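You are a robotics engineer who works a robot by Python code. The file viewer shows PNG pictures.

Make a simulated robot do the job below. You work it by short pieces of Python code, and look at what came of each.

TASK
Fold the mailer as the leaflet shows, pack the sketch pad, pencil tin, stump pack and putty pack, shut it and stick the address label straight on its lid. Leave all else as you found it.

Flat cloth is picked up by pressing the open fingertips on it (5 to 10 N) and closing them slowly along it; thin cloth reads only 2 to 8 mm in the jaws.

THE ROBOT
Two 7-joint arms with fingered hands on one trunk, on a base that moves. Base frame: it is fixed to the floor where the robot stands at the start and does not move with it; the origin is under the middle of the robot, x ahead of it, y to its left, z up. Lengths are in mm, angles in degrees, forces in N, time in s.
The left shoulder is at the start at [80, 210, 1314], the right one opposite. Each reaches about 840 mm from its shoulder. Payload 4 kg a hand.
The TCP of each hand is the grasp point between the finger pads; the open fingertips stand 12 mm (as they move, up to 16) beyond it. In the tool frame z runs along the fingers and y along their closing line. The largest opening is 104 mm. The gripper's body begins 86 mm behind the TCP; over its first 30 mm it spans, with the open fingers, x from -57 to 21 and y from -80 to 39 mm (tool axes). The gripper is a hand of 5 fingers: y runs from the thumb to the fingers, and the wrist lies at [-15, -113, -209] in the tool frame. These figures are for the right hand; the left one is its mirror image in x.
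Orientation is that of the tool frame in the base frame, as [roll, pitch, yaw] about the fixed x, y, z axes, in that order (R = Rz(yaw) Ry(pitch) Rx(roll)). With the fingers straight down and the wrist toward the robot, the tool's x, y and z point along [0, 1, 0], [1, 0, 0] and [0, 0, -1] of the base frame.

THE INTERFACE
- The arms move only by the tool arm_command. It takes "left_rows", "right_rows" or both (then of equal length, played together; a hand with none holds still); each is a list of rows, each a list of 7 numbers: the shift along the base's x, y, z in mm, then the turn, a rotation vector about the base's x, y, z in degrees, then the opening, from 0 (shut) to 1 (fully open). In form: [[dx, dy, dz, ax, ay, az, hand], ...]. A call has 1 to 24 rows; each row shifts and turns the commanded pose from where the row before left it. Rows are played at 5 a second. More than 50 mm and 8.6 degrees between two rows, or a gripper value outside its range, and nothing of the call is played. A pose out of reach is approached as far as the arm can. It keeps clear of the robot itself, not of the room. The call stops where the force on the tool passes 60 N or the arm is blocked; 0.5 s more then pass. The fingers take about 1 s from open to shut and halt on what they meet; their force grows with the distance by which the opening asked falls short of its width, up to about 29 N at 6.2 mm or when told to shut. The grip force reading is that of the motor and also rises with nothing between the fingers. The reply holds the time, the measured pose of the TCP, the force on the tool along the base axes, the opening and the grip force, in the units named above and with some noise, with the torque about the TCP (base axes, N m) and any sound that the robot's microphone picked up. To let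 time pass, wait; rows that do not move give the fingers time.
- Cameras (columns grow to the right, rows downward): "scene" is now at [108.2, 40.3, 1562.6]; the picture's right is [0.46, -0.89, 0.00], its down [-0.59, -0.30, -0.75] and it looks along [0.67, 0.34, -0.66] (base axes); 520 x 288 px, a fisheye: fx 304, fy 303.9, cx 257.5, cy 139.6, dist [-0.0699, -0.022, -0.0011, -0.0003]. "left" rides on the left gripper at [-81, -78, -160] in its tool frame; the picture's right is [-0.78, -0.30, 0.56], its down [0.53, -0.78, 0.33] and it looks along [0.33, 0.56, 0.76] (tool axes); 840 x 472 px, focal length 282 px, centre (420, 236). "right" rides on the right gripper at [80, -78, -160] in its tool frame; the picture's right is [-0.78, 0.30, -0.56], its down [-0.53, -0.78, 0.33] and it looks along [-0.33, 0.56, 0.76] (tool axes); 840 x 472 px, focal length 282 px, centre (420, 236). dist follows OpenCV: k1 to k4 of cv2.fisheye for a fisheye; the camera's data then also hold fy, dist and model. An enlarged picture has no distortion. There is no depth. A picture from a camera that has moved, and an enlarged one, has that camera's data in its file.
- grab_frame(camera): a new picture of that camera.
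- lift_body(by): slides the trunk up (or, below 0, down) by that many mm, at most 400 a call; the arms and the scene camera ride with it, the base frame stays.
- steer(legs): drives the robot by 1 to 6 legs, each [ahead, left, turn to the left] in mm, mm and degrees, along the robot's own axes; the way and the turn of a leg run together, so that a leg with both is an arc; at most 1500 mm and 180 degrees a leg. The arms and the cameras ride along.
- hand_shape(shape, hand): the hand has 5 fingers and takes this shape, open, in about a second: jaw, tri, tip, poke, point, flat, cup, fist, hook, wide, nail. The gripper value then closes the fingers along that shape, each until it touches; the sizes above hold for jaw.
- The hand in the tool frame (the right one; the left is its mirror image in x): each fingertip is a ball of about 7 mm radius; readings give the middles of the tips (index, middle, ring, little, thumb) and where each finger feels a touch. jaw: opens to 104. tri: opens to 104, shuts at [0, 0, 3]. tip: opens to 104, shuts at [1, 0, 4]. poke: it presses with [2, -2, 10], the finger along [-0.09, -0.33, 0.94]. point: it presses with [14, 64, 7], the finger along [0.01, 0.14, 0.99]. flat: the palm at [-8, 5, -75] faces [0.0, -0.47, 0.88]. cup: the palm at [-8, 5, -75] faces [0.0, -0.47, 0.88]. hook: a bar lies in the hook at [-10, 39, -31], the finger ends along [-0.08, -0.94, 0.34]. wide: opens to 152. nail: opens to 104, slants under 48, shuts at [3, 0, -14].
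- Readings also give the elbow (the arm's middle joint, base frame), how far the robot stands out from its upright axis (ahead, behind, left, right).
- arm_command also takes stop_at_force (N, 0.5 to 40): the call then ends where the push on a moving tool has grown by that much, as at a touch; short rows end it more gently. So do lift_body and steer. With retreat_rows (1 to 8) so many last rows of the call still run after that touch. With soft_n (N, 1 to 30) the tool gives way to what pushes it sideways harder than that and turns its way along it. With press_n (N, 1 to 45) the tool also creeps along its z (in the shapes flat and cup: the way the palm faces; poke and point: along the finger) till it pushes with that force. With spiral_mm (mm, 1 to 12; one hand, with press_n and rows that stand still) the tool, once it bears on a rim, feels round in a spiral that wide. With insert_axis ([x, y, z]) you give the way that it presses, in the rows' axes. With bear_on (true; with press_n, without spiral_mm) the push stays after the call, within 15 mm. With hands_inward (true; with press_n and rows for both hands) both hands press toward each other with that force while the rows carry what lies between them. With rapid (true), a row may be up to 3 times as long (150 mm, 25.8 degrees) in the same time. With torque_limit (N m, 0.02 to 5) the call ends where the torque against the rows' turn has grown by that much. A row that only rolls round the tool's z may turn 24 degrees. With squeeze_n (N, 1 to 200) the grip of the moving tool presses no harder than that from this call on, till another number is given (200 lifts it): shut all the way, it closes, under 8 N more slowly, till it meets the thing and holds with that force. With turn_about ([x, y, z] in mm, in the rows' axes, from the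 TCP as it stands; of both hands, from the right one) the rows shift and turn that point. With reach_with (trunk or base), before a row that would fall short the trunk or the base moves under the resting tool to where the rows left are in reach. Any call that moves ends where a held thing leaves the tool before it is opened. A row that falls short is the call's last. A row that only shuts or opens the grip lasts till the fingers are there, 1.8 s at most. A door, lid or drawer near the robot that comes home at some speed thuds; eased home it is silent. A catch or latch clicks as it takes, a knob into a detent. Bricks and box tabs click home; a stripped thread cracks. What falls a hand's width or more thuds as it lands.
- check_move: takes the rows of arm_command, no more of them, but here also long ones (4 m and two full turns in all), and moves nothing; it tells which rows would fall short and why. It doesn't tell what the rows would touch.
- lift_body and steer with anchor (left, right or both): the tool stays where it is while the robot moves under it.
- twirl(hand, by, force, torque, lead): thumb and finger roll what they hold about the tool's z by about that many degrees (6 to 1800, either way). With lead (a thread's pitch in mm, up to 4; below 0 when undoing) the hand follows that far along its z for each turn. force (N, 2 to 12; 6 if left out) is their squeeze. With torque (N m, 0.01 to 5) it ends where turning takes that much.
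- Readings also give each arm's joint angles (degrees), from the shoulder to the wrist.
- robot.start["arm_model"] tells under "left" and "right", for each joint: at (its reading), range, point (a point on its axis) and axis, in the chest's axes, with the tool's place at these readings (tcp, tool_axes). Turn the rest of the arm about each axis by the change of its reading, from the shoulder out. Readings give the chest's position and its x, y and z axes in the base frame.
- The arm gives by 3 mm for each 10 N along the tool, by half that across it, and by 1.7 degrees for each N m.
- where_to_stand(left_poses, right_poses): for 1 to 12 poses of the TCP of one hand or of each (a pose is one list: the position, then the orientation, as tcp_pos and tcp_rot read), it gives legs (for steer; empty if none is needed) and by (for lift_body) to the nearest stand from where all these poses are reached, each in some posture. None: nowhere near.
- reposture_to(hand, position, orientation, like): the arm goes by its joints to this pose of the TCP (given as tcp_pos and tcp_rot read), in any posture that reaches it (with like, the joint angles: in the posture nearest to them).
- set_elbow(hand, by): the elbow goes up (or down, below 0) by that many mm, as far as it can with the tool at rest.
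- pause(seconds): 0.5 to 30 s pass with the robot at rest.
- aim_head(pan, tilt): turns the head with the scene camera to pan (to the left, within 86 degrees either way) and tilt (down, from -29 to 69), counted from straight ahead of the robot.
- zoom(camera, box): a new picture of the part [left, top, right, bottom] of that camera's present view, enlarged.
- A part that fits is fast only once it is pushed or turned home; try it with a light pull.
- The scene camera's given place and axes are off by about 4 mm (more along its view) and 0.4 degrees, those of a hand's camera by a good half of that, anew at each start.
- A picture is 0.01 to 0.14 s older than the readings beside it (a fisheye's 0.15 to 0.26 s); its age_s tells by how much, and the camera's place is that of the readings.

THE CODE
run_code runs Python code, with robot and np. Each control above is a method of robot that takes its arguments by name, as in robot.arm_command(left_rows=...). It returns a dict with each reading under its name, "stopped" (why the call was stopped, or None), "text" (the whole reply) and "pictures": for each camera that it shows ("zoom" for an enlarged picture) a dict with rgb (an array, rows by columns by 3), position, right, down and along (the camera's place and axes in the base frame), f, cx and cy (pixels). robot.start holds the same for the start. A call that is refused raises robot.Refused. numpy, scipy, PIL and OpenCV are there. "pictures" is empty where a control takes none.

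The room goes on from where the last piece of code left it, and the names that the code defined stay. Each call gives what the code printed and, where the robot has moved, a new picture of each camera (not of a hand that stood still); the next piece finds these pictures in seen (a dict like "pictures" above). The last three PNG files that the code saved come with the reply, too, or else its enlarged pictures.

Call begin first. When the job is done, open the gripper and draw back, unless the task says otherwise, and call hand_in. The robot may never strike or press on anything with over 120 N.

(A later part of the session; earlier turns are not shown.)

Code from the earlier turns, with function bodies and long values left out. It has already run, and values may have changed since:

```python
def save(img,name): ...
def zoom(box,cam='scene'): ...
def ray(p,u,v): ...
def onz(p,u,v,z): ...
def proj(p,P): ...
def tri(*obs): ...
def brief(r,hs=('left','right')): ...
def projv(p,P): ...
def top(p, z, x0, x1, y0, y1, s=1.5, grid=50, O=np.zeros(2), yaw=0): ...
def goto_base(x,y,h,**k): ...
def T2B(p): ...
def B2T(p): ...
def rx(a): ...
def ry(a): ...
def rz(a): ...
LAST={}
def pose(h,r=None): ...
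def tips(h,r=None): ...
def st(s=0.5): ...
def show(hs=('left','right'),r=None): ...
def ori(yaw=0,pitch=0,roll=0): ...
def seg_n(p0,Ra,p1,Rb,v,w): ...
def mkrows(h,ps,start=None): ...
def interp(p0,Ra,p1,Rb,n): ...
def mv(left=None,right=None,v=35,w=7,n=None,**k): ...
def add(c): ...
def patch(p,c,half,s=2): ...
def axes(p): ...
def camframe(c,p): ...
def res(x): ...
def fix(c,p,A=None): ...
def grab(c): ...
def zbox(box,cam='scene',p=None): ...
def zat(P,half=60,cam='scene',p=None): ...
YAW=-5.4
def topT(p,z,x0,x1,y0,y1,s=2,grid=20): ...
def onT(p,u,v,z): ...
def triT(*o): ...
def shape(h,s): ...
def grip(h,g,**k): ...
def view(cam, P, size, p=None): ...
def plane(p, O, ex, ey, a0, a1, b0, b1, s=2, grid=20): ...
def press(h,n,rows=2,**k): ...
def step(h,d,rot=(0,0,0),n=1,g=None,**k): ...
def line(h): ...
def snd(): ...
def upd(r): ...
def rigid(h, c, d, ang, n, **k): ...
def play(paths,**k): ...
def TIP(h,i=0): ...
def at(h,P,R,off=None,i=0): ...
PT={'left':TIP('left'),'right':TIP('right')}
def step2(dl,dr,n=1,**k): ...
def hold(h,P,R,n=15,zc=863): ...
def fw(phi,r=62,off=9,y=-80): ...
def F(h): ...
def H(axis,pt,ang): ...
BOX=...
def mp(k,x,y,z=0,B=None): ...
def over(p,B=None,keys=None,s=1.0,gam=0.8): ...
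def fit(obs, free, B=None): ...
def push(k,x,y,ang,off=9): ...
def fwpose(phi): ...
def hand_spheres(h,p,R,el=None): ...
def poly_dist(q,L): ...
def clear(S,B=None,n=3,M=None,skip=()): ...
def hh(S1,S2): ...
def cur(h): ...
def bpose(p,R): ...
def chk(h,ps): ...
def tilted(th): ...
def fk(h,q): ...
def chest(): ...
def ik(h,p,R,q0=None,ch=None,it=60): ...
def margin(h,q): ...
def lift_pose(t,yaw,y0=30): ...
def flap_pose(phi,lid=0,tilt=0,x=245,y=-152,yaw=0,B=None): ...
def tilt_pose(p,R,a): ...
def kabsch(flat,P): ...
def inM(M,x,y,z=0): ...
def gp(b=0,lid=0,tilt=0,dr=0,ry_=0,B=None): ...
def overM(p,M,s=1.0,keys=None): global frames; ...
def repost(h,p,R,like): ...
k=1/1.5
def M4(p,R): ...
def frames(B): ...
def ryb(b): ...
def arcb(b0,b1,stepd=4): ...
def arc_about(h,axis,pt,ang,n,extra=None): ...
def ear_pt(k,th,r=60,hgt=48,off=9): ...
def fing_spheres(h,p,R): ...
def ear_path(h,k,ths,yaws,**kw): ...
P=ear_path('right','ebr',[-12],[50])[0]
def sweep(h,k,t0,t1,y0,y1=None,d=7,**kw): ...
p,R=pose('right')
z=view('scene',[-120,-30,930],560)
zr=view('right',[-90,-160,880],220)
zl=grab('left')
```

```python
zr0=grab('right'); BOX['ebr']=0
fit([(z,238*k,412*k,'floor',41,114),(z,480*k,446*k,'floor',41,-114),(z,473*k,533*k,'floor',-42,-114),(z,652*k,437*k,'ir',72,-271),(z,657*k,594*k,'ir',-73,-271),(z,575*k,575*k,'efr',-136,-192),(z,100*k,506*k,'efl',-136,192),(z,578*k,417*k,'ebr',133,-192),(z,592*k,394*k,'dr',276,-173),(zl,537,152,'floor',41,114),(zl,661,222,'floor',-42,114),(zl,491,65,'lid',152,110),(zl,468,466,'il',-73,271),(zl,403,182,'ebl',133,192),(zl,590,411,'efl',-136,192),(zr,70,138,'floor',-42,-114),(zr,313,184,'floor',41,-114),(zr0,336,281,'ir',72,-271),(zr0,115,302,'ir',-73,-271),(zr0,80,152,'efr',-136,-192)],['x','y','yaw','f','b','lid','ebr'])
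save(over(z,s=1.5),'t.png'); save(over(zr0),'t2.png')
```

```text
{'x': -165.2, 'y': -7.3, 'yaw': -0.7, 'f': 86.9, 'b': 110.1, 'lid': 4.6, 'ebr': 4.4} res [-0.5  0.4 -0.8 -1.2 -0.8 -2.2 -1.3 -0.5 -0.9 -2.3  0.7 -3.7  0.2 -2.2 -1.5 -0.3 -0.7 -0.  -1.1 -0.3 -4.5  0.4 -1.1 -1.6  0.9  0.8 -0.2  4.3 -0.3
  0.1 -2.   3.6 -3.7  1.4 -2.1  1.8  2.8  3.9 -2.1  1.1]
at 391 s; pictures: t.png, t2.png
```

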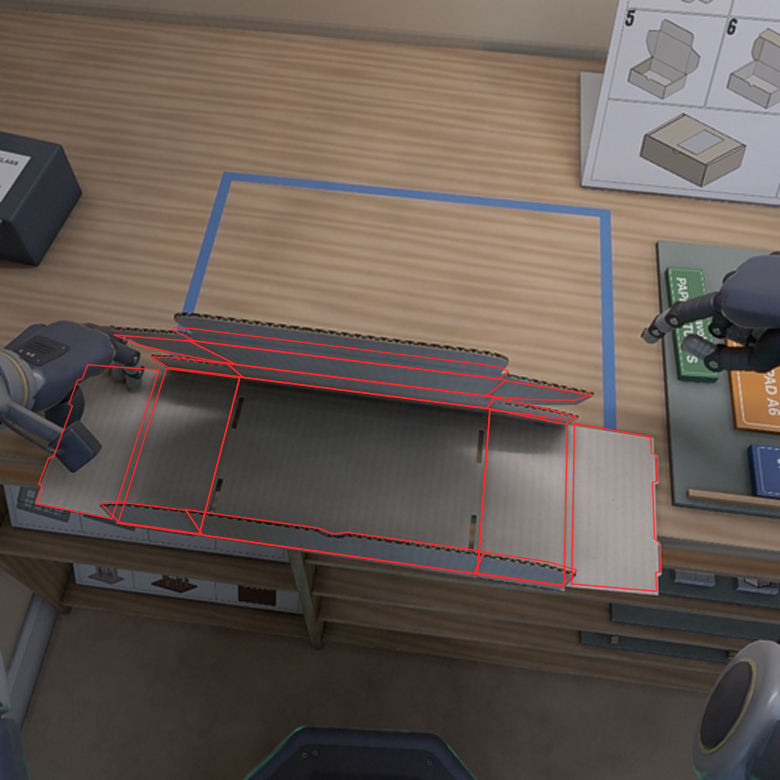

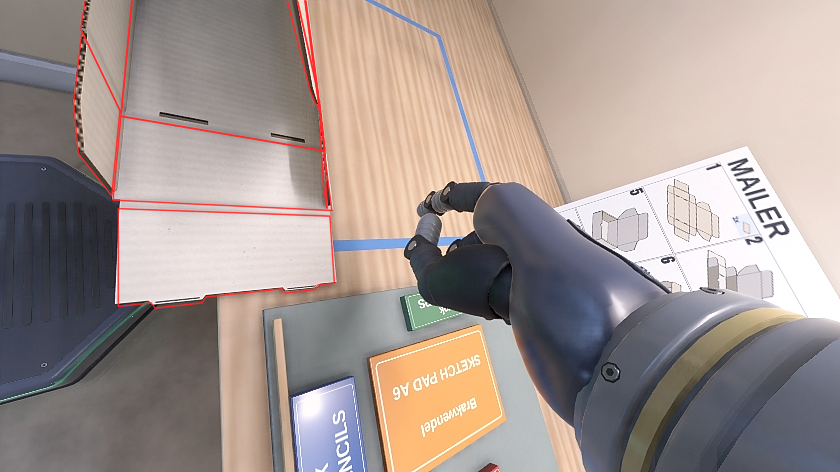

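```python
def lidpush(b,y=25,r=125,lid=0):
    bb={**BOX,'b':b,'lid':lid}; return at('right',mp('lid',80+r,y,9,bb),ori(35,-42,0),PT['right'])
for b in (125,110,90,70):
    P=lidpush(b); q,e,el=ik('right',*P); S=hand_spheres('right',*P,el)+fing_spheres('right',*P)[1:]
    print(b,P[0],q,round(e),clear(S,B={**BOX,'b':min(b,110),'lid':0},n=2),hh(S,cur('left')))
P=lidpush(125)
mv(right=([-260,-230,1000],ori(35,-20,0))); mv(right=(P[0]+[-40,-40,25],P[1])); mv(right=P,v=15); line('right')
def lidsweep(b0,b1):
    n=int(np.ceil(abs(b1-b0)/4)); ps=[lidpush(b) for b in np.linspace(b0,b1,n+1)[1:]]
    play({'right':ps+[ps[-1]]*3}); print(b1,end=' '); line('right')
lidsweep(125,100); lidsweep(100,86); lidsweep(86,72)
lidsweep(72,112)
BOX.update(b=90,lid=0)
z=view('scene',[-120,-30,930],560); zl=grab('left'); save(over(z,s=1.5),'t.png'); save(over(zl),'t3.png')
```

```text
125 [-194.3  -20.8  905.7] [-42.4 -26.4  -0.9 100.2  69.8  13.7 -67.1] 0 [(-6, 'th', 'f'), (25, 'cuff', 'efr')] (156, 'idip', 'cam')
110 [-166.4  -21.2  922.9] [-23.  -23.5  -8.1 101.8  76.3   0.9 -79.4] 0 [(5, 'idip', 'lid'), (24, 'cuff', 'f')] (164, 'idip', 'cam')
90 [-124.2  -21.7  933.5] [ -3.6 -17.7 -17.4  99.9  59.2 -10.1 -66. ] 0 [(10, 'idip', 'lid'), (32, 'j7', 'f')] (184, 'th', 'cam')
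70 [-80.9 -22.2 929. ] [ -3.6  -9.6 -15.6  93.8  58.8 -12.2 -63. ] 0 [(13, 'idip', 'lid'), (34, 'wrist', 'efr')] (177, 'cam', 'cam')
r [-193.7  -21.2  904.9] F [0.5 0.2 0.3] w 95.9 touch None  
100 r [-145.8  -21.7  928.8] F [ 0.  -0.1  0.8] w 0.2 touch None  
86 r [-115.1  -23.2  935.5] F [-0.9 -0.6  0.9] w 0.2 touch [[-75.4, 16.7, 979.0], None, None, None, None]  
72 r [-84.8 -21.4 929.9] F [-0.2  0.5  0.6] w 96.1 touch [[-45.5, 18.3, 972.4], None, None, None, None]  
112 r [-171.1  -21.1  920.4] F [-0.4  0.3 -0.2] w 96.1 touch None
at 405 s; pictures: scene, right, t.png, t3.png
```

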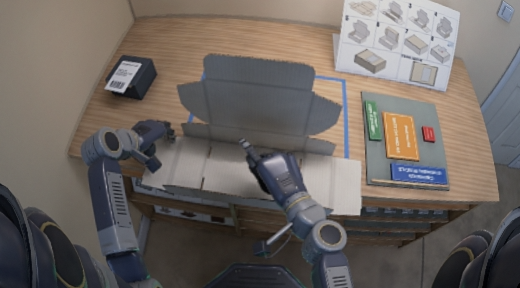

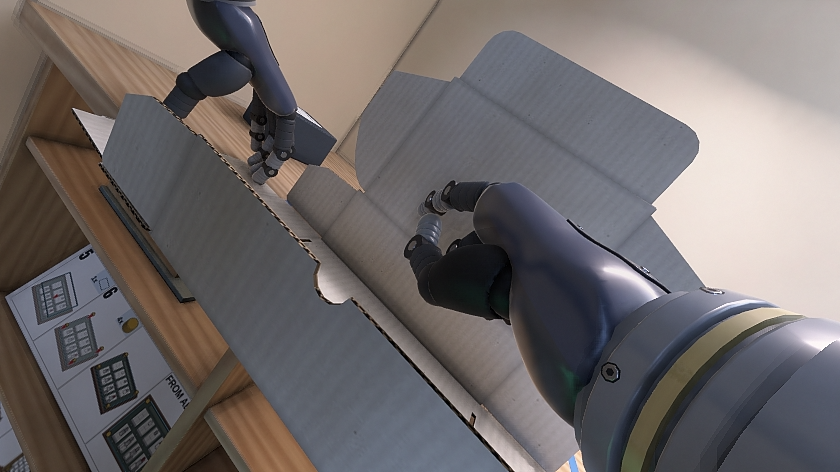

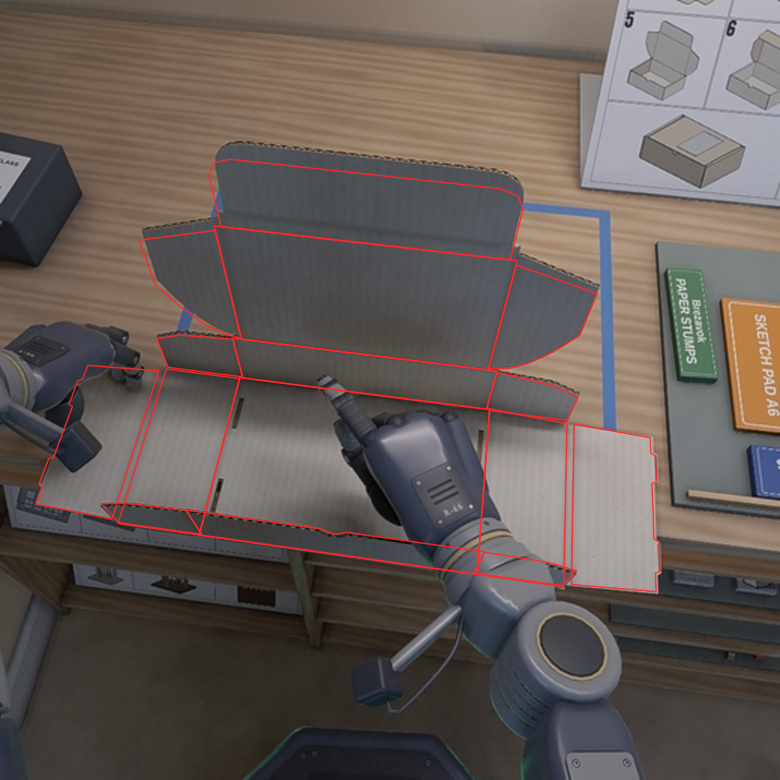

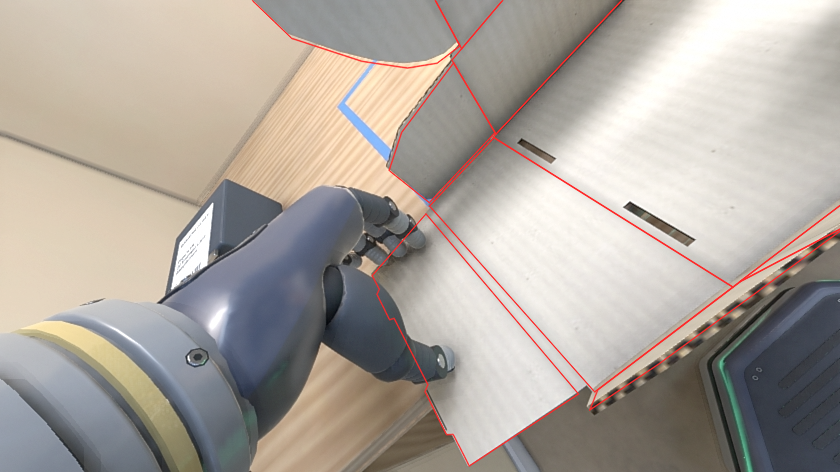

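```python
BOX.update(b=88,ebr=3)
p,R=pose('right'); mv(right=(p+[-20,-10,60],R)); mv(right=([-190,-250,990],ori(60,-15,0)))
step('left',[0,0,30]); mv(left=([-150,150,905],ori(-60),1.0)); 
HL=mp('floor',10,45); mv(left=(HL+[0,0,45],ori(-75))); hold('left',HL,ori(-75),n=20)
def ear_path(h,k,ths,yaws,pit=-18,**kw):
    kw={'r':64,'hgt':13,**kw}
    return [at(h,ear_pt(k,t,**kw),ori(BOX['yaw']+y,pit),PT[h]) for t,y in zip(ths,yaws)]
def test(h,k,ts,ys,**kw):
    o='left' if h=='right' else 'right'; q=None
    for t,y in zip(ts,ys):
        P=ear_path(h,k,[t],[y],**kw)[0]; b={**BOX,k:max(t,0)}; q,e,el=ik(h,*P,q0=q); S=hand_spheres(h,*P,el)+fing_spheres(h,*P)[1:]
        print(t,P[0],round(e),margin(h,q),clear(S,B=b,n=4),hh(S,cur(o)))
test('right','ebr',[-12,0,30,60,90,130],[80,80,80,78,72,60])
z=view('scene',[-150,-30,930],560); save(over(z,s=1.5),'t.png')
```

```text
l [-155.1   36.6  861.3] F [-3.9  2.6 15.4] w 103.3 touch [None, [-131.1, -21.4, 852.3], None, None, [-171.1, 94.2, 851.3]]  
-12 [ -62.  -248.9  843.5] 0 20 [(-2, 'th', 'goods'), (11, 'imid', 'ebr'), (16, 'th', 'table'), (16, 'th', 'ir')] (211, 'idip', 'mcp')
0 [ -75.1 -252.1  843.9] 0 18 [(-3, 'th', 'goods'), (-1, 'idip', 'ebr'), (13, 'th', 'ir'), (16, 'th', 'table')] (210, 'idip', 'mcp')
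30 [-108.3 -247.6  845.1] 0 16 [(0, 'th', 'goods'), (3, 'idip', 'ebr'), (14, 'th', 'ir'), (17, 'th', 'table')] (197, 'idip', 'mcp')
60 [-136.9 -227.2  846. ] 0 18 [(6, 'idip', 'ebr'), (15, 'th', 'ir'), (18, 'th', 'goods'), (18, 'th', 'table')] (174, 'idip', 'mcp')
90 [-156.  -196.   846.5] 0 26 [(7, 'idip', 'ebr'), (15, 'th', 'sr'), (17, 'cur', 'ir'), (19, 'th', 'table')] (143, 'idip', 'mcp')
130 [-159.  -150.3  846.2] 0 45 [(7, 'idip', 'ebr'), (15, 'th', 'sr'), (18, 'th', 'table'), (19, 'th', 'floor')] (105, 'idip', 'mcp')
at 414 s; pictures: scene, right, left, t.png
```

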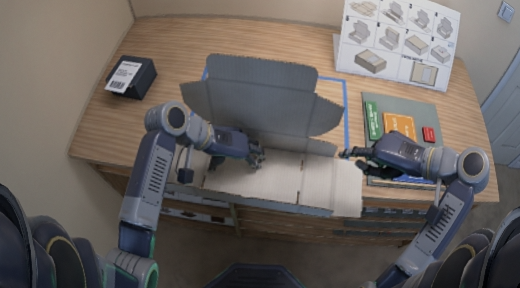

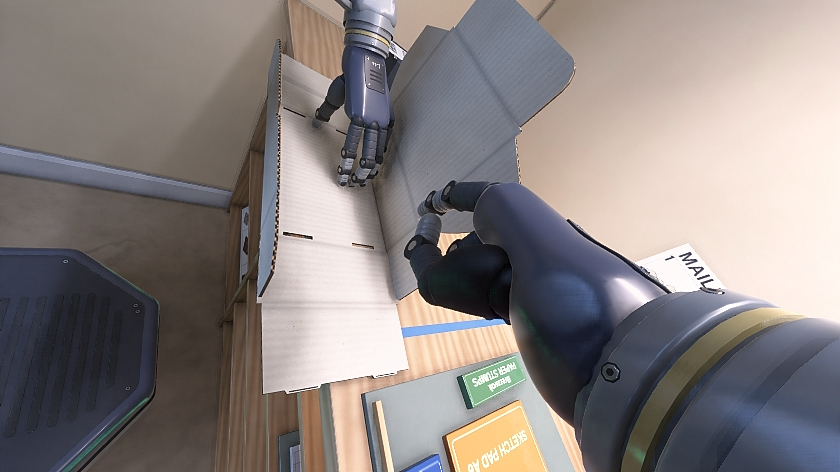

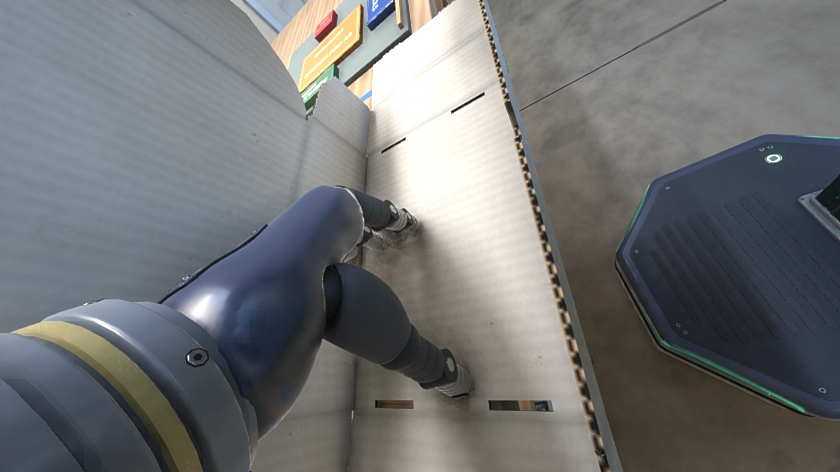

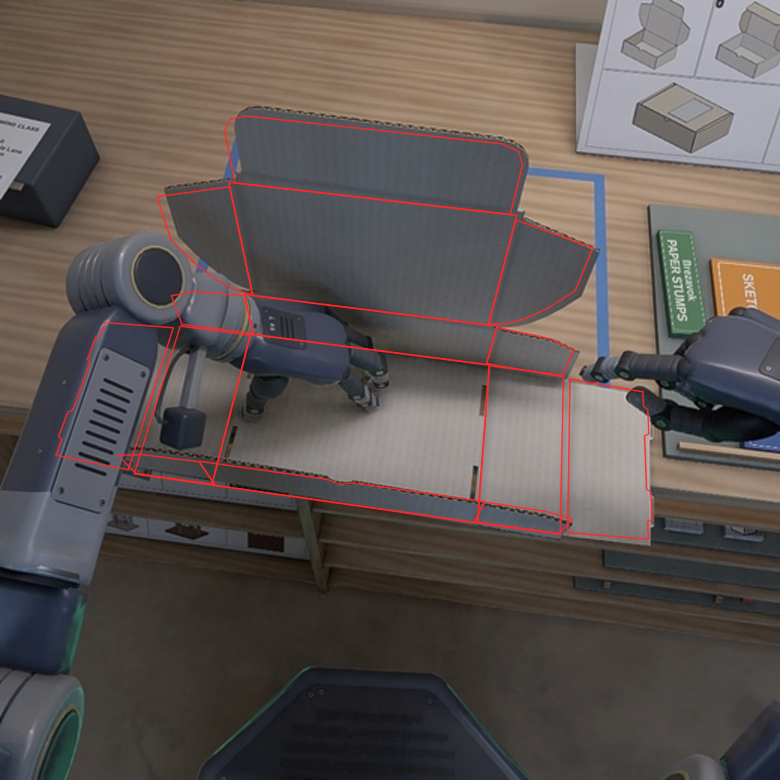

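```python
BOX.update(x=-166.5,b=87)
P=ear_path('right','ebr',[-12],[80],pit=-12,r=66)[0]
print(clear(hand_spheres('right',*P)+fing_spheres('right',*P)[1:]))
mv(right=(P[0]+[0,-40,70],P[1])); mv(right=(P[0]+[0,-35,15],P[1]),v=20); mv(right=P,v=10); line('right')
sweep('right','ebr',-12,15,80,pit=-12,r=66,d=5)
sweep('right','ebr',15,45,80,pit=-12,r=65,d=5)
BOX['ebr']=45
z=view('scene',mp('floor',0,-120,60),400); save(over(z,s=1.5),'t.png')
```

```text
[(7, 'th', 'goods'), (15, 'ipip', 'ebr'), (22, 'th', 'table')]
r [ -62.6 -253.8  847.7] F [ 0.8  0.5 -0.2] w 96.1 touch None  
ebr 15 r [ -93.7 -255.4  851.1] F [0.7 0.7 0.1] w 96.1 touch None  
ebr 45 r [-123.3 -241.5  852.7] F [ 1.5 -0.9 -0.6] w 0.2 touch [[-130.1, -171.4, 861.4], None, None, None, None]
at 424 s; pictures: scene, right, left, t.png
```

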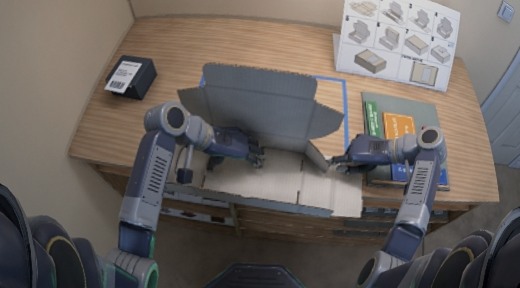

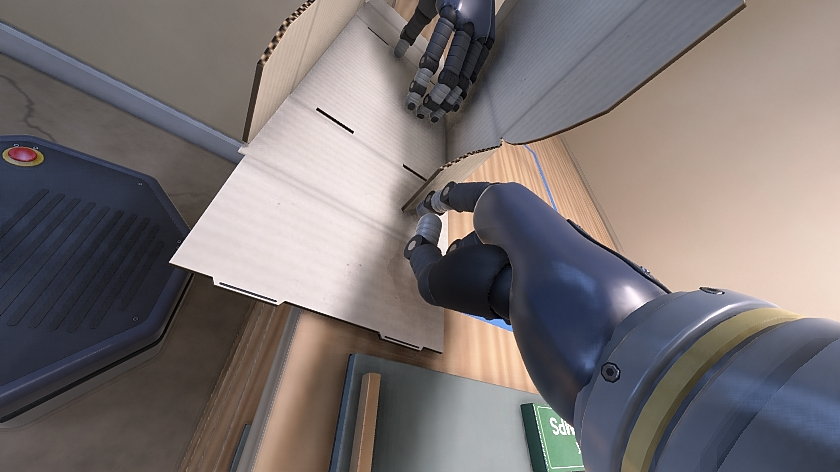

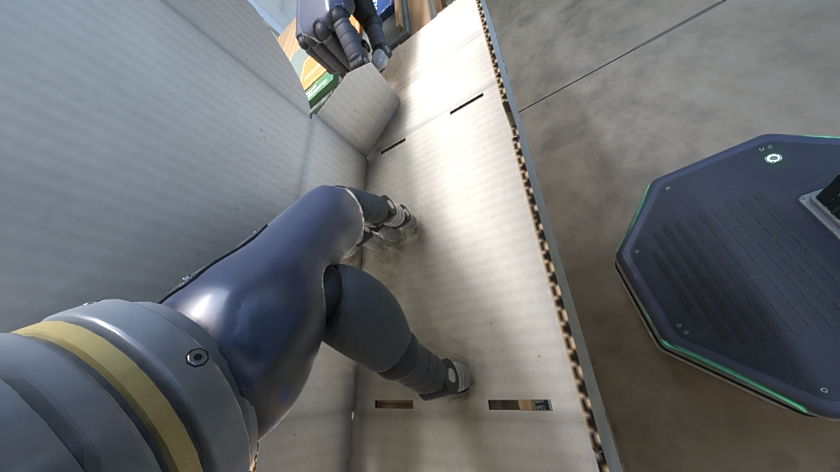

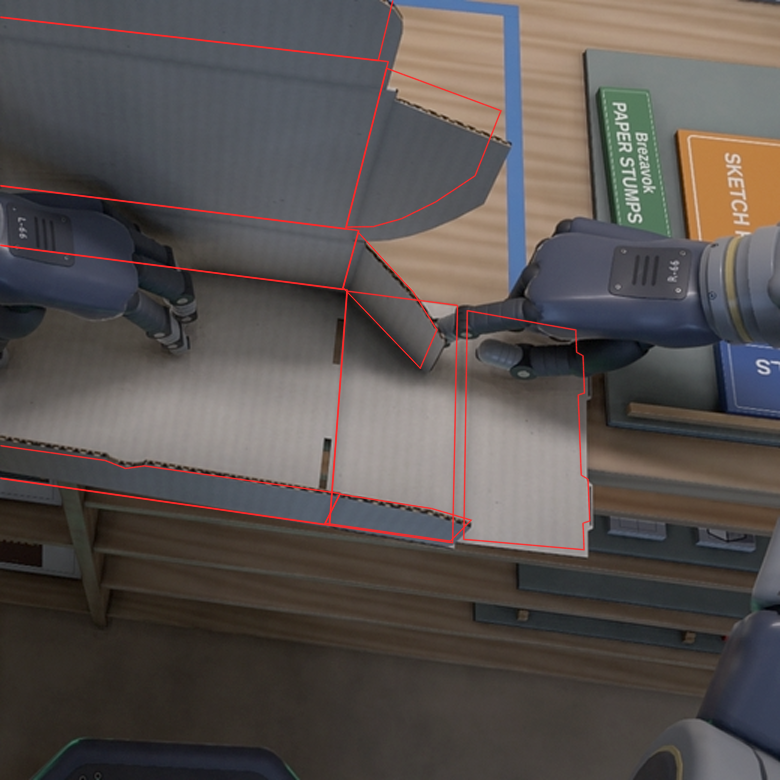

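```python
BOX.update(b=90,y=-9)
sweep('right','ebr',45,95,80,70,pit=-15,r=64)
sweep('right','ebr',95,132,70,58,pit=-15,r=64); st(1)
z1=grab('left')
sweep('right','ebr',132,60,58,75,pit=-15,r=64)
BOX['ebr']=90
z=view('scene',mp('floor',0,-120,40),280); save(over(z,s=1.5),'t.png'); zr=grab('right'); save(over(zr),'t2.png')
```

```text
ebr 95 r [-162.2 -191.8  847.1] F [ 0.4 -0.7  0.6] w 95.9 touch [[-156.1, -123.7, 859.2], None, None, None, None]  
ebr 132 r [-161.1 -152.9  849. ] F [-0.7 -0.7 -0.3] w 95.9 touch [[-134.3, -89.6, 861.8], None, None, None, None]  
ebr 60 r [-141.4 -227.8  845.5] F [-0.4  0.4 -1. ] w 0.0 touch None
at 438 s; pictures: scene, right, t.png, t2.png
```

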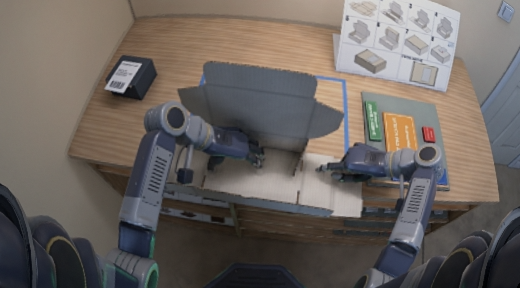

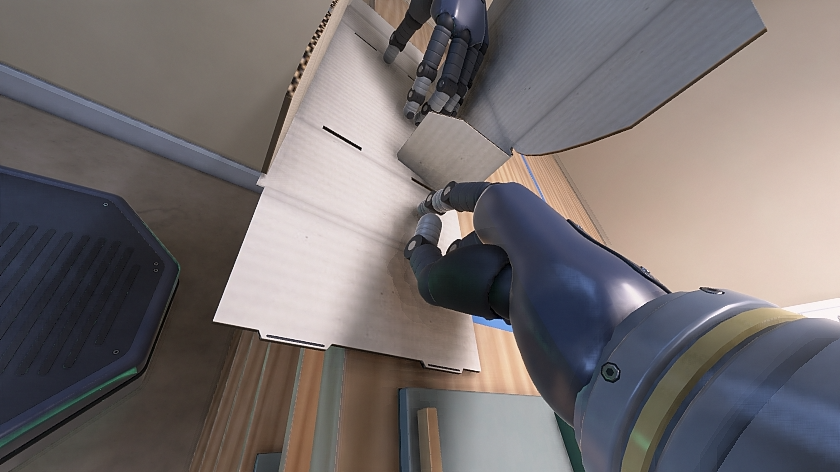

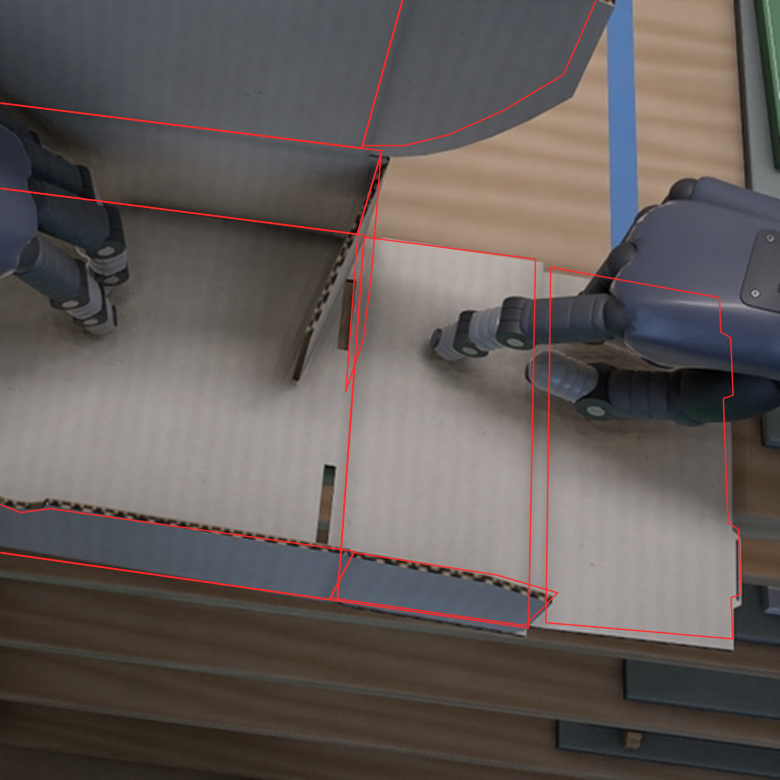

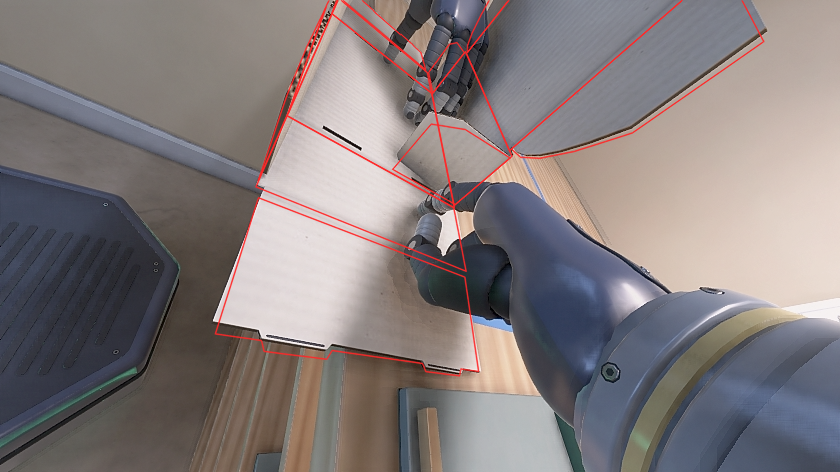

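```python
fit([(z,296*k,379*k,'ebr',82,-192),(zr,397,156,'ebr',82,-192),(zr,430,112,'ebr',133,-192)],['ebr','b'])
def safe(h,ps,B=None,tol=0,skip=(),fing=True,ign=('idip','imid')):
    o='left' if h=='right' else 'right'; q=None; worst=(999,)
    for P in ps:
        q,e,el=ik(h,P[0],P[1],q0=q); S=hand_spheres(h,P[0],P[1],el)+([s for s in fing_spheres(h,P[0],P[1])[1:] if s[2] not in ign] if fing and LAST[h+'_shape']=='point' else [])
        c=min(clear(S,B=B,n=1,skip=skip)[0],hh(S,cur(o))); worst=min(worst,c)
        assert e<3,('reach',P[0],e)
    print('clear',worst); assert worst[0]>=tol,worst
kw=dict(pit=8,r=64,hgt=43,off=-9)
P=ear_path('right','ebr',[118],[50],**kw)[0]
p,R=pose('right'); up=(p+[0,0,85],R); P1=(P[0]+[0,0,45],P[1])
safe('right',[up]+interp(*up,*P1,4)+[P])
mv(right=up); mv(right=P1); mv(right=P,v=12); line('right')
sweep('right','ebr',118,76,50,**kw)
sweep('right','ebr',76,105,50,**kw)
p,R=pose('right'); mv(right=(p+[0,0,45],R),v=15); mv(right=(p+[-30,-90,60],R))
BOX['ebr']=90
z=view('scene',mp('floor',0,-120,40),280); save(over(z,s=1.5),'t.png')
```

```text
{'ebr': 105.9, 'b': 90.2} res [-0.  -0.8 -2.4  0.3  0.8 -0. ]
clear (6, 'mcp', 'dr')
r [-167.6 -143.8  902.1] F [ 0.1 -0.3 -0.4] w 0.0 touch None  
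ebr 76 r [-183.6 -188.6  901.8] F [ 0.3 -0.8  0. ] w 0.0 touch None  
ebr 105 r [-178.  -159.5  903.1] F [-0.6  0.1 -0.3] w 0.0 touch None
at 452 s; pictures: scene, right, t.png
```

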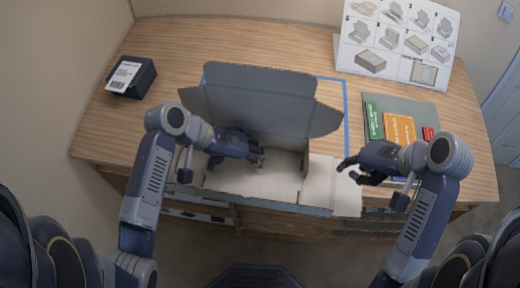

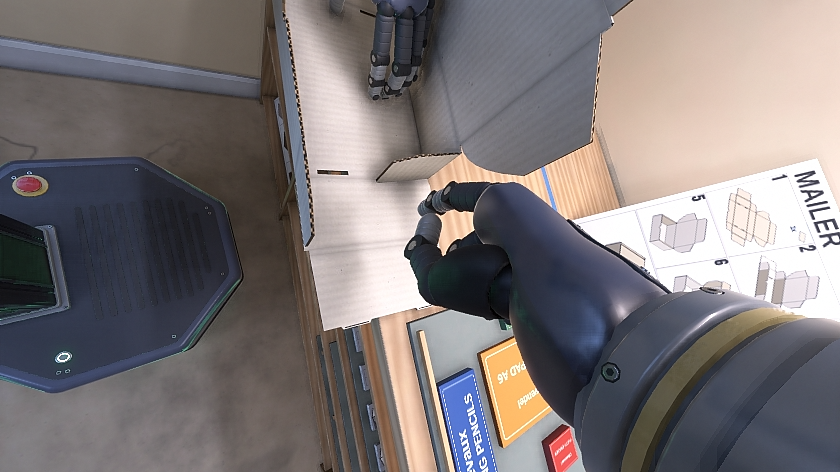

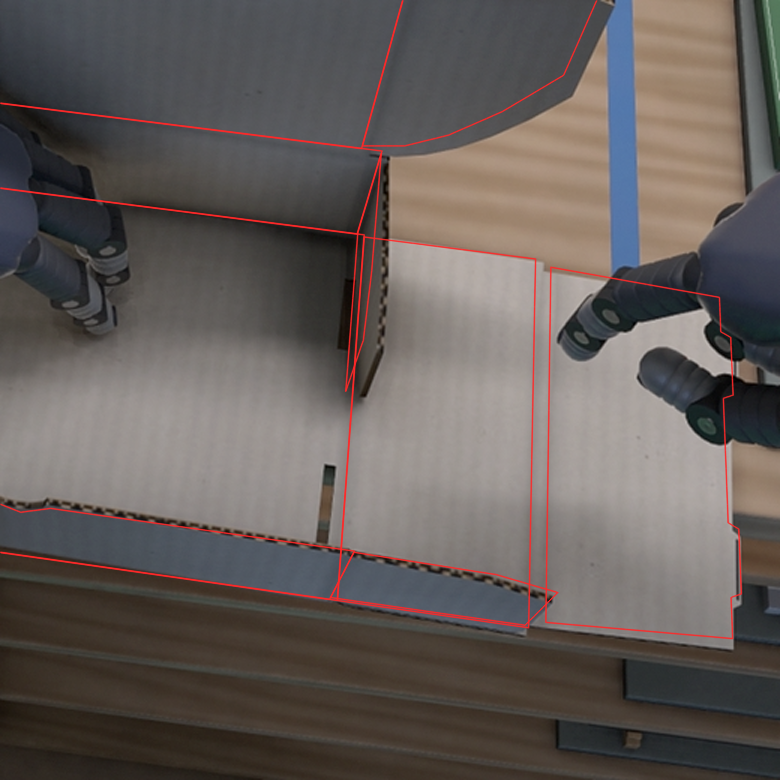

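```python
fit([(z,363*k,396*k,'ebr',82,-192),(z,382*k,347*k,'ebr',133,-192),(z,386*k,157*k,'ebr',149,-118),(z,329*k,504*k,'floor',-42,-114),(z,552*k,601*k,'efr',-136,-192),(z,527*k,631*k,'efr',-83,-192),(z,48*k,503*k,'f',-152.5,-11)],['x','y','ebr','b','f'])
def ear_safe(h,k_,ts,ys,**kw):
    for t,y in zip(ts,ys): safe(h,ear_path(h,k_,[t],[y],**kw),B={**BOX,k_:max(t,0)})
kw=dict(pit=-14,r=65)
ear_safe('right','efr',[-14,0,30,60,90,116],[80,80,75,70,62,55],**kw)
P=ear_path('right','efr',[-14],[80],**kw)[0]
mv(right=(P[0]+[0,-45,110],P[1])); mv(right=(P[0]+[0,-40,10],P[1]),v=20); mv(right=P,v=10); line('right')
sweep('right','efr',-14,45,80,73,d=5,**kw)
BOX['efr']=45
z=view('scene',mp('floor',-20,-120,40),280); save(over(z,s=1.5),'t.png')
```

```text
{'x': -168.2, 'y': -9.3, 'ebr': 84.4, 'b': 90.4, 'f': 87.9} res [ 0.1  0.4 -0.1 -0.5 -3.3  0.2 -1.7  2.1  4.  -4.7 -1.3 -1.3  1.7  4. ]
clear (15, 'ipip', 'efr')
clear (4, 'ipip', 'efr')
clear (12, 'ipip', 'efr')
clear (18, 'ipip', 'efr')
clear (19, 'ipip', 'efr')
clear (12, 'ipip', 'efr')
r [-270.4 -250.4  848.4] F [-0.8  0.1 -0.4] w 0.0 touch None  
efr 45 r [-218.1 -242.3  850.9] F [-1.2 -0.3 -0.4] w 0.0 touch [[-206.7, -174.4, 863.3], None, None, None, None]
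at 464 s; pictures: scene, right, t.png
```

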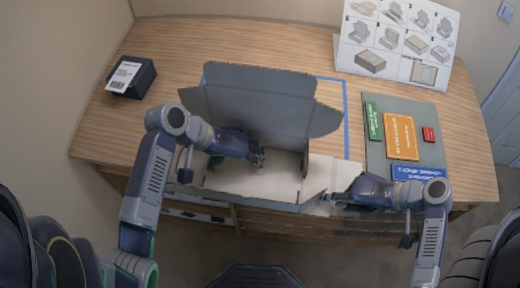

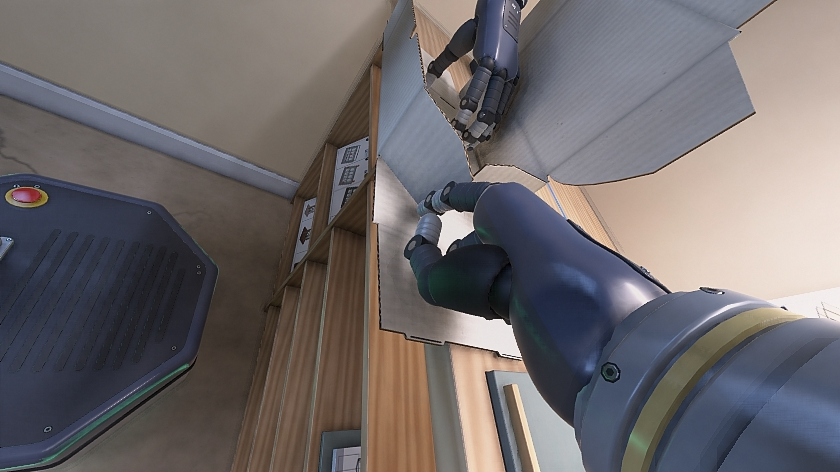

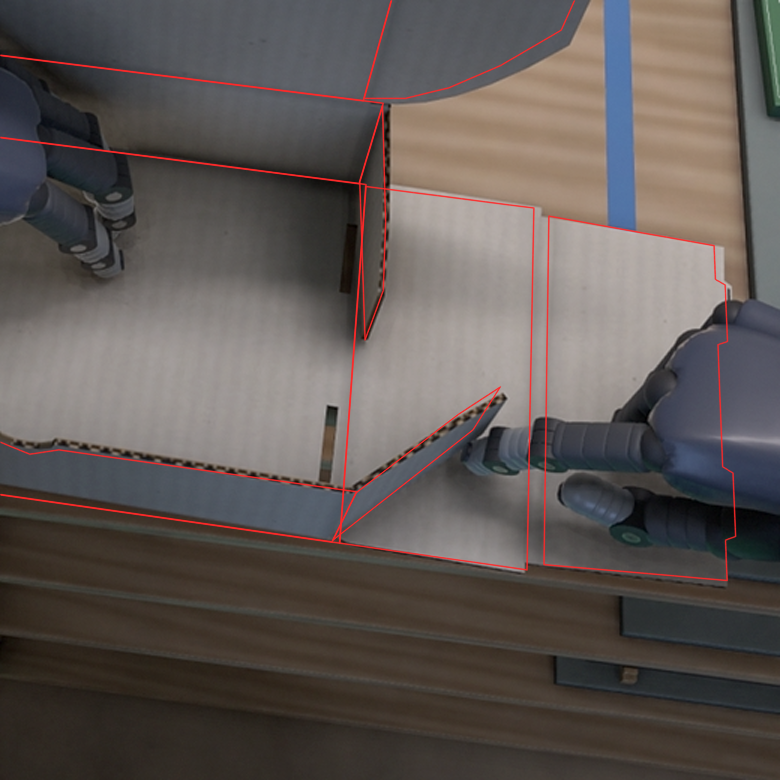

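```python
sweep('right','efr',45,116,73,55,**kw); st(1)
sweep('right','efr',116,60,55,70,**kw)
BOX['efr']=90
z=view('scene',mp('floor',-10,-120,40),260); save(over(z,s=1.5),'t.png')
```

```text
efr 116 r [-210.6 -163.2  850.9] F [ 0.2 -1.1 -0.5] w 0.0 touch [[-186.5, -98.3, 862.6], None, None, None, None]  
efr 60 r [-208.3 -230.3  849.7] F [-0.4  0.3  0.1] w 95.9 touch None
at 474 s; pictures: scene, right, t.png
```

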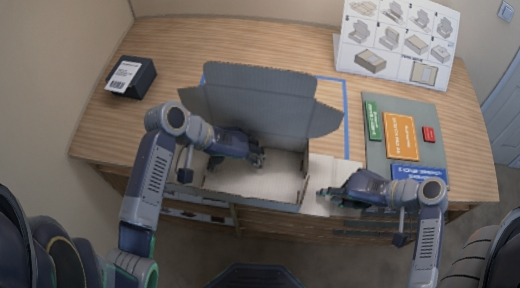

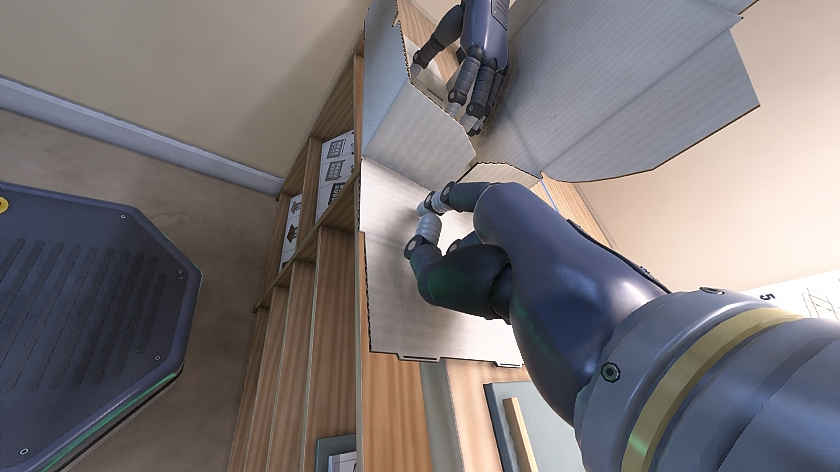

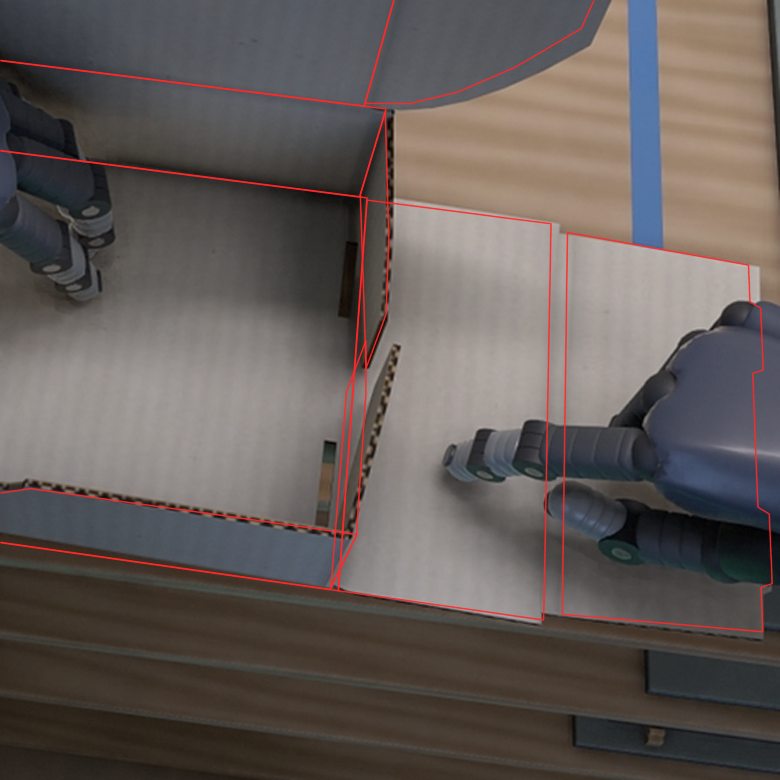

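```python
sweep('right','efr',60,125,70,53,**kw); st(1)
sweep('right','efr',125,65,53,70,**kw)
P=ear_path('right','ebr',[70],[72],**kw)[0]; mv(right=P,v=12)
sweep('right','ebr',70,94,72,70,d=4,**kw)
sweep('right','ebr',94,55,70,72,**kw)
BOX['ebr']=90
z=view('scene',mp('floor',-10,-120,40),260); save(over(z,s=1.5),'t.png')
```

```text
efr 125 r [-215.3 -155.5  851.2] F [ 0.6 -0.1 -0.3] w 95.9 touch [[-188.7, -91.4, 862.1], None, None, None, None]  
efr 65 r [-203.8 -223.9  850.6] F [-0.2  0.3  1.1] w 0.2 touch None  
ebr 94 r [-162.6 -192.9  849.9] F [-0.8  0.5 -0.4] w 0.2 touch None  
ebr 55 r [-144.7 -234.2  846.9] F [0.7 1.  0.1] w 0.2 touch None
at 490 s; pictures: scene, right, t.png
```

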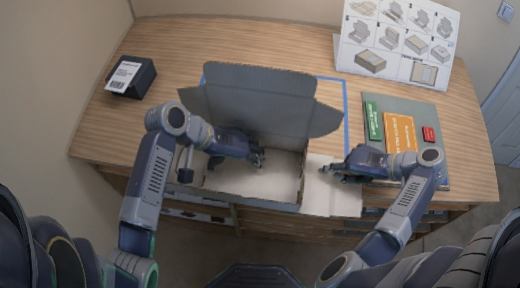

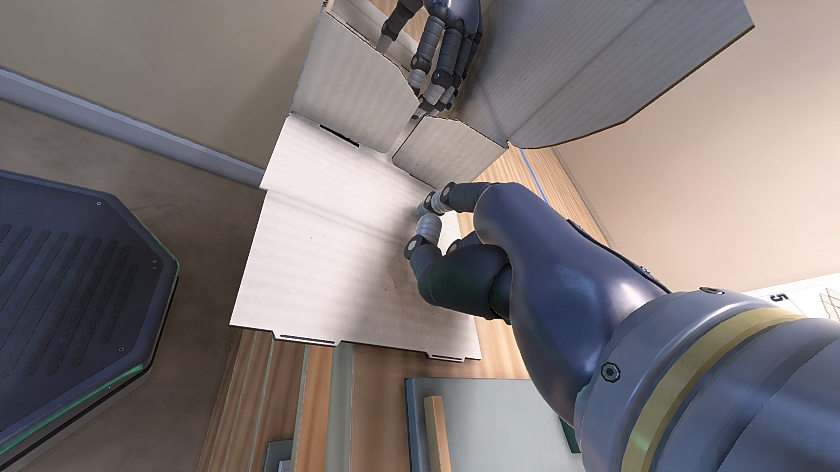

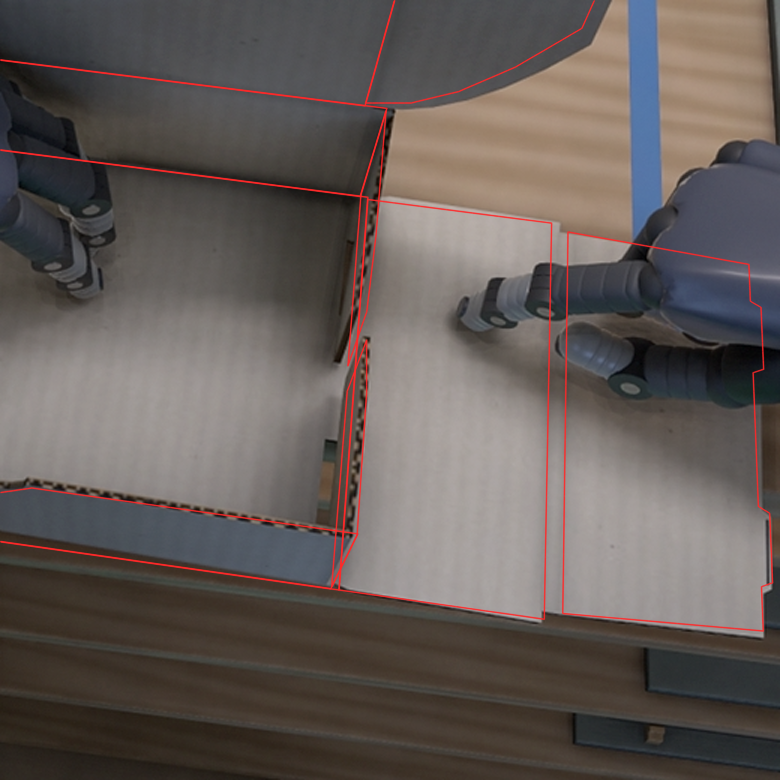

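```python
BOX.update(ebr=93,efr=90)
p,R=pose('right'); mv(right=(p+[-10,-50,30],R)); mv(right=([-220,-260,990],ori(40,-5,0)))
step('left',[0,0,30]); mv(left=([-185,60,990],ori(-60))); mv(left=([-230,200,1000],ori(-40)))
shape('right','jaw'); shape('left','point')
print(clear(cur('left')),clear(cur('right')))
upd(goto_base(*T2B([-575,10,0])[:2],YAW)); upd(robot.aim_head(pan=0,tilt=60)); st(); show(); print(chest(),LAST['left_joint angles'],LAST['right_joint angles'])
PT['left']=TIP('left')
z=view('scene',[-150,0,900],560); save(over(z,s=1.5),'t.png')
```

```text
[(103, 'mcp', 'dl'), (136, 'mcp', 'lid'), (139, 'mcp', 'tuck')] [(119, 'mcp', 'dr'), (158, 'mcp', 'lid'), (161, 'mcp', 'tuck')]
t=506.2 stop=None {}
  left p [-227.   246.   998.7] ypr [-44.7   0.1   0. ] F [0.3 0.4 0.1] w 0.2 gf 0.0 el [-490.1  219.7 1008.8]
  right p [-254.4 -215.   992.2] ypr [35.2 -5.   0.3] F [ 0.9  0.1 -0.1] w 96.7 gf 0.0 el [-603.6 -250.6 1034.1]
(array([-570. ,    9.6, 1310.5]), 0.20000000000000018) [35.5, 4.1, -4.3, 123.6, 39.2, -111.7, -55.6] [-30.1, -21.3, 55.9, 131.8, 50.6, -88.0, -42.1]
at 507 s; pictures: scene, right, left, t.png
```

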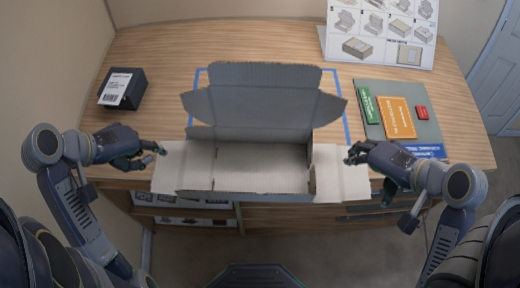

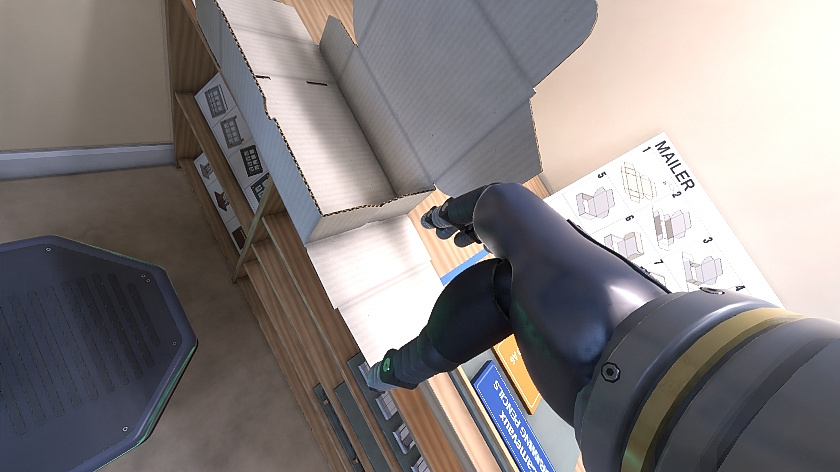

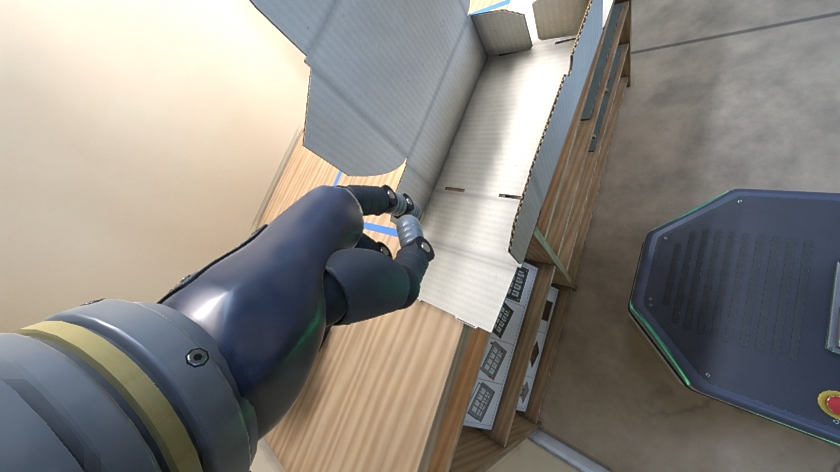

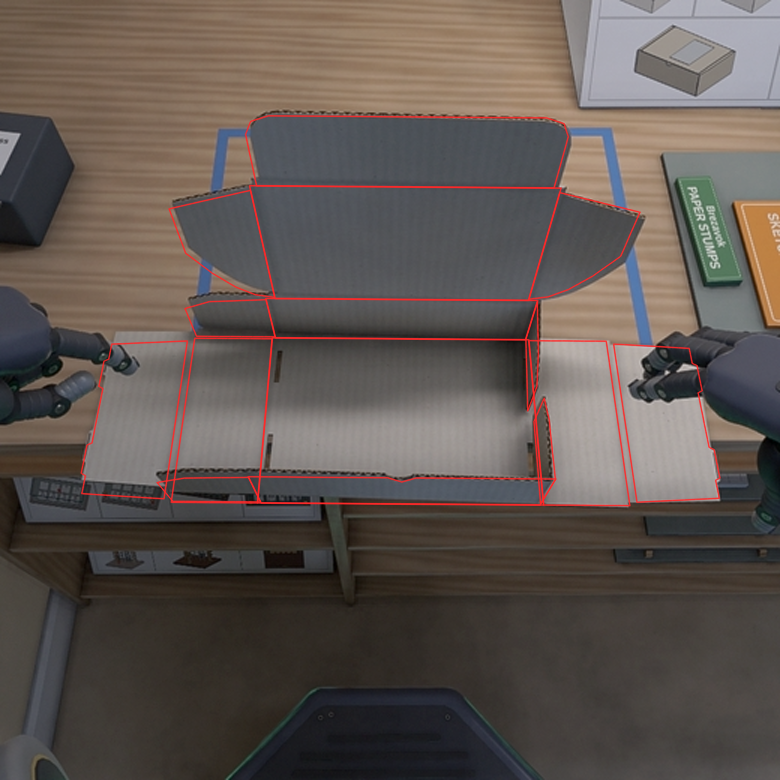

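```python
zl=grab('left')
fit([(z,278*k,366*k,'floor',41,114),(z,609*k,341*k,'sr',79,-194),(z,629*k,505*k,'sr',-80,-194),(z,157*k,473*k,'efl',-136,192),(z,273*k,295*k,'b',151,118),(z,540*k,299*k,'b',151,-118),(z,188*k,298*k,'ebl',133,192),(z,545*k,397*k,'efr',-136,-192),(z,403*k,478*k,'f',-142,0),(zl,455,189,'floor',41,114),(zl,509,247,'efl',-136,192),(zl,407,158,'lid',152,110)],['x','y','yaw','f','b','efr'])
HR=mp('floor',5,-25); RHr=ori(75+BOX['yaw'])
safe('right',[(HR+[0,0,12],RHr),(HR+[0,0,110],RHr)])
mv(right=(HR+[-25,-20,120],RHr)); mv(right=(HR+[0,0,95],RHr)); hold('right',HR,RHr,n=20)
kw=dict(pit=-13,r=65)
ear_safe('left','ebl',[-12,0,30,60,90,128],[-80,-80,-80,-76,-70,-58],**kw)
```

```text
{'x': -163.7, 'y': -10.9, 'yaw': -2.0, 'f': 86.0, 'b': 91.9, 'efr': 90.3} res [ 0.7  0.9 -0.  -0.5 -0.2 -0.3  0.3  0.1 -2.4 -1.7  0.5  0.4  0.7  1.7  0.  -0.5 -1.6  0.   0.1 -1.6 -0.1  0.6 -0.2 -2. ]
clear (9, 'mcp', 'lid')
r [-158.4  -33.1  861.7] F [-2.9 -2.5 15. ] w 95.8 touch [None, [-131.7, 22.7, 851.6], None, None, [-175.9, -90.8, 852.2]]  
clear (13, 'ipip', 'ebl')
clear (4, 'ipip', 'ebl')
clear (11, 'ipip', 'ebl')
clear (16, 'ipip', 'ebl')
clear (17, 'th', 'sl')
clear (17, 'th', 'sl')
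at 518 s; pictures: scene, right
```

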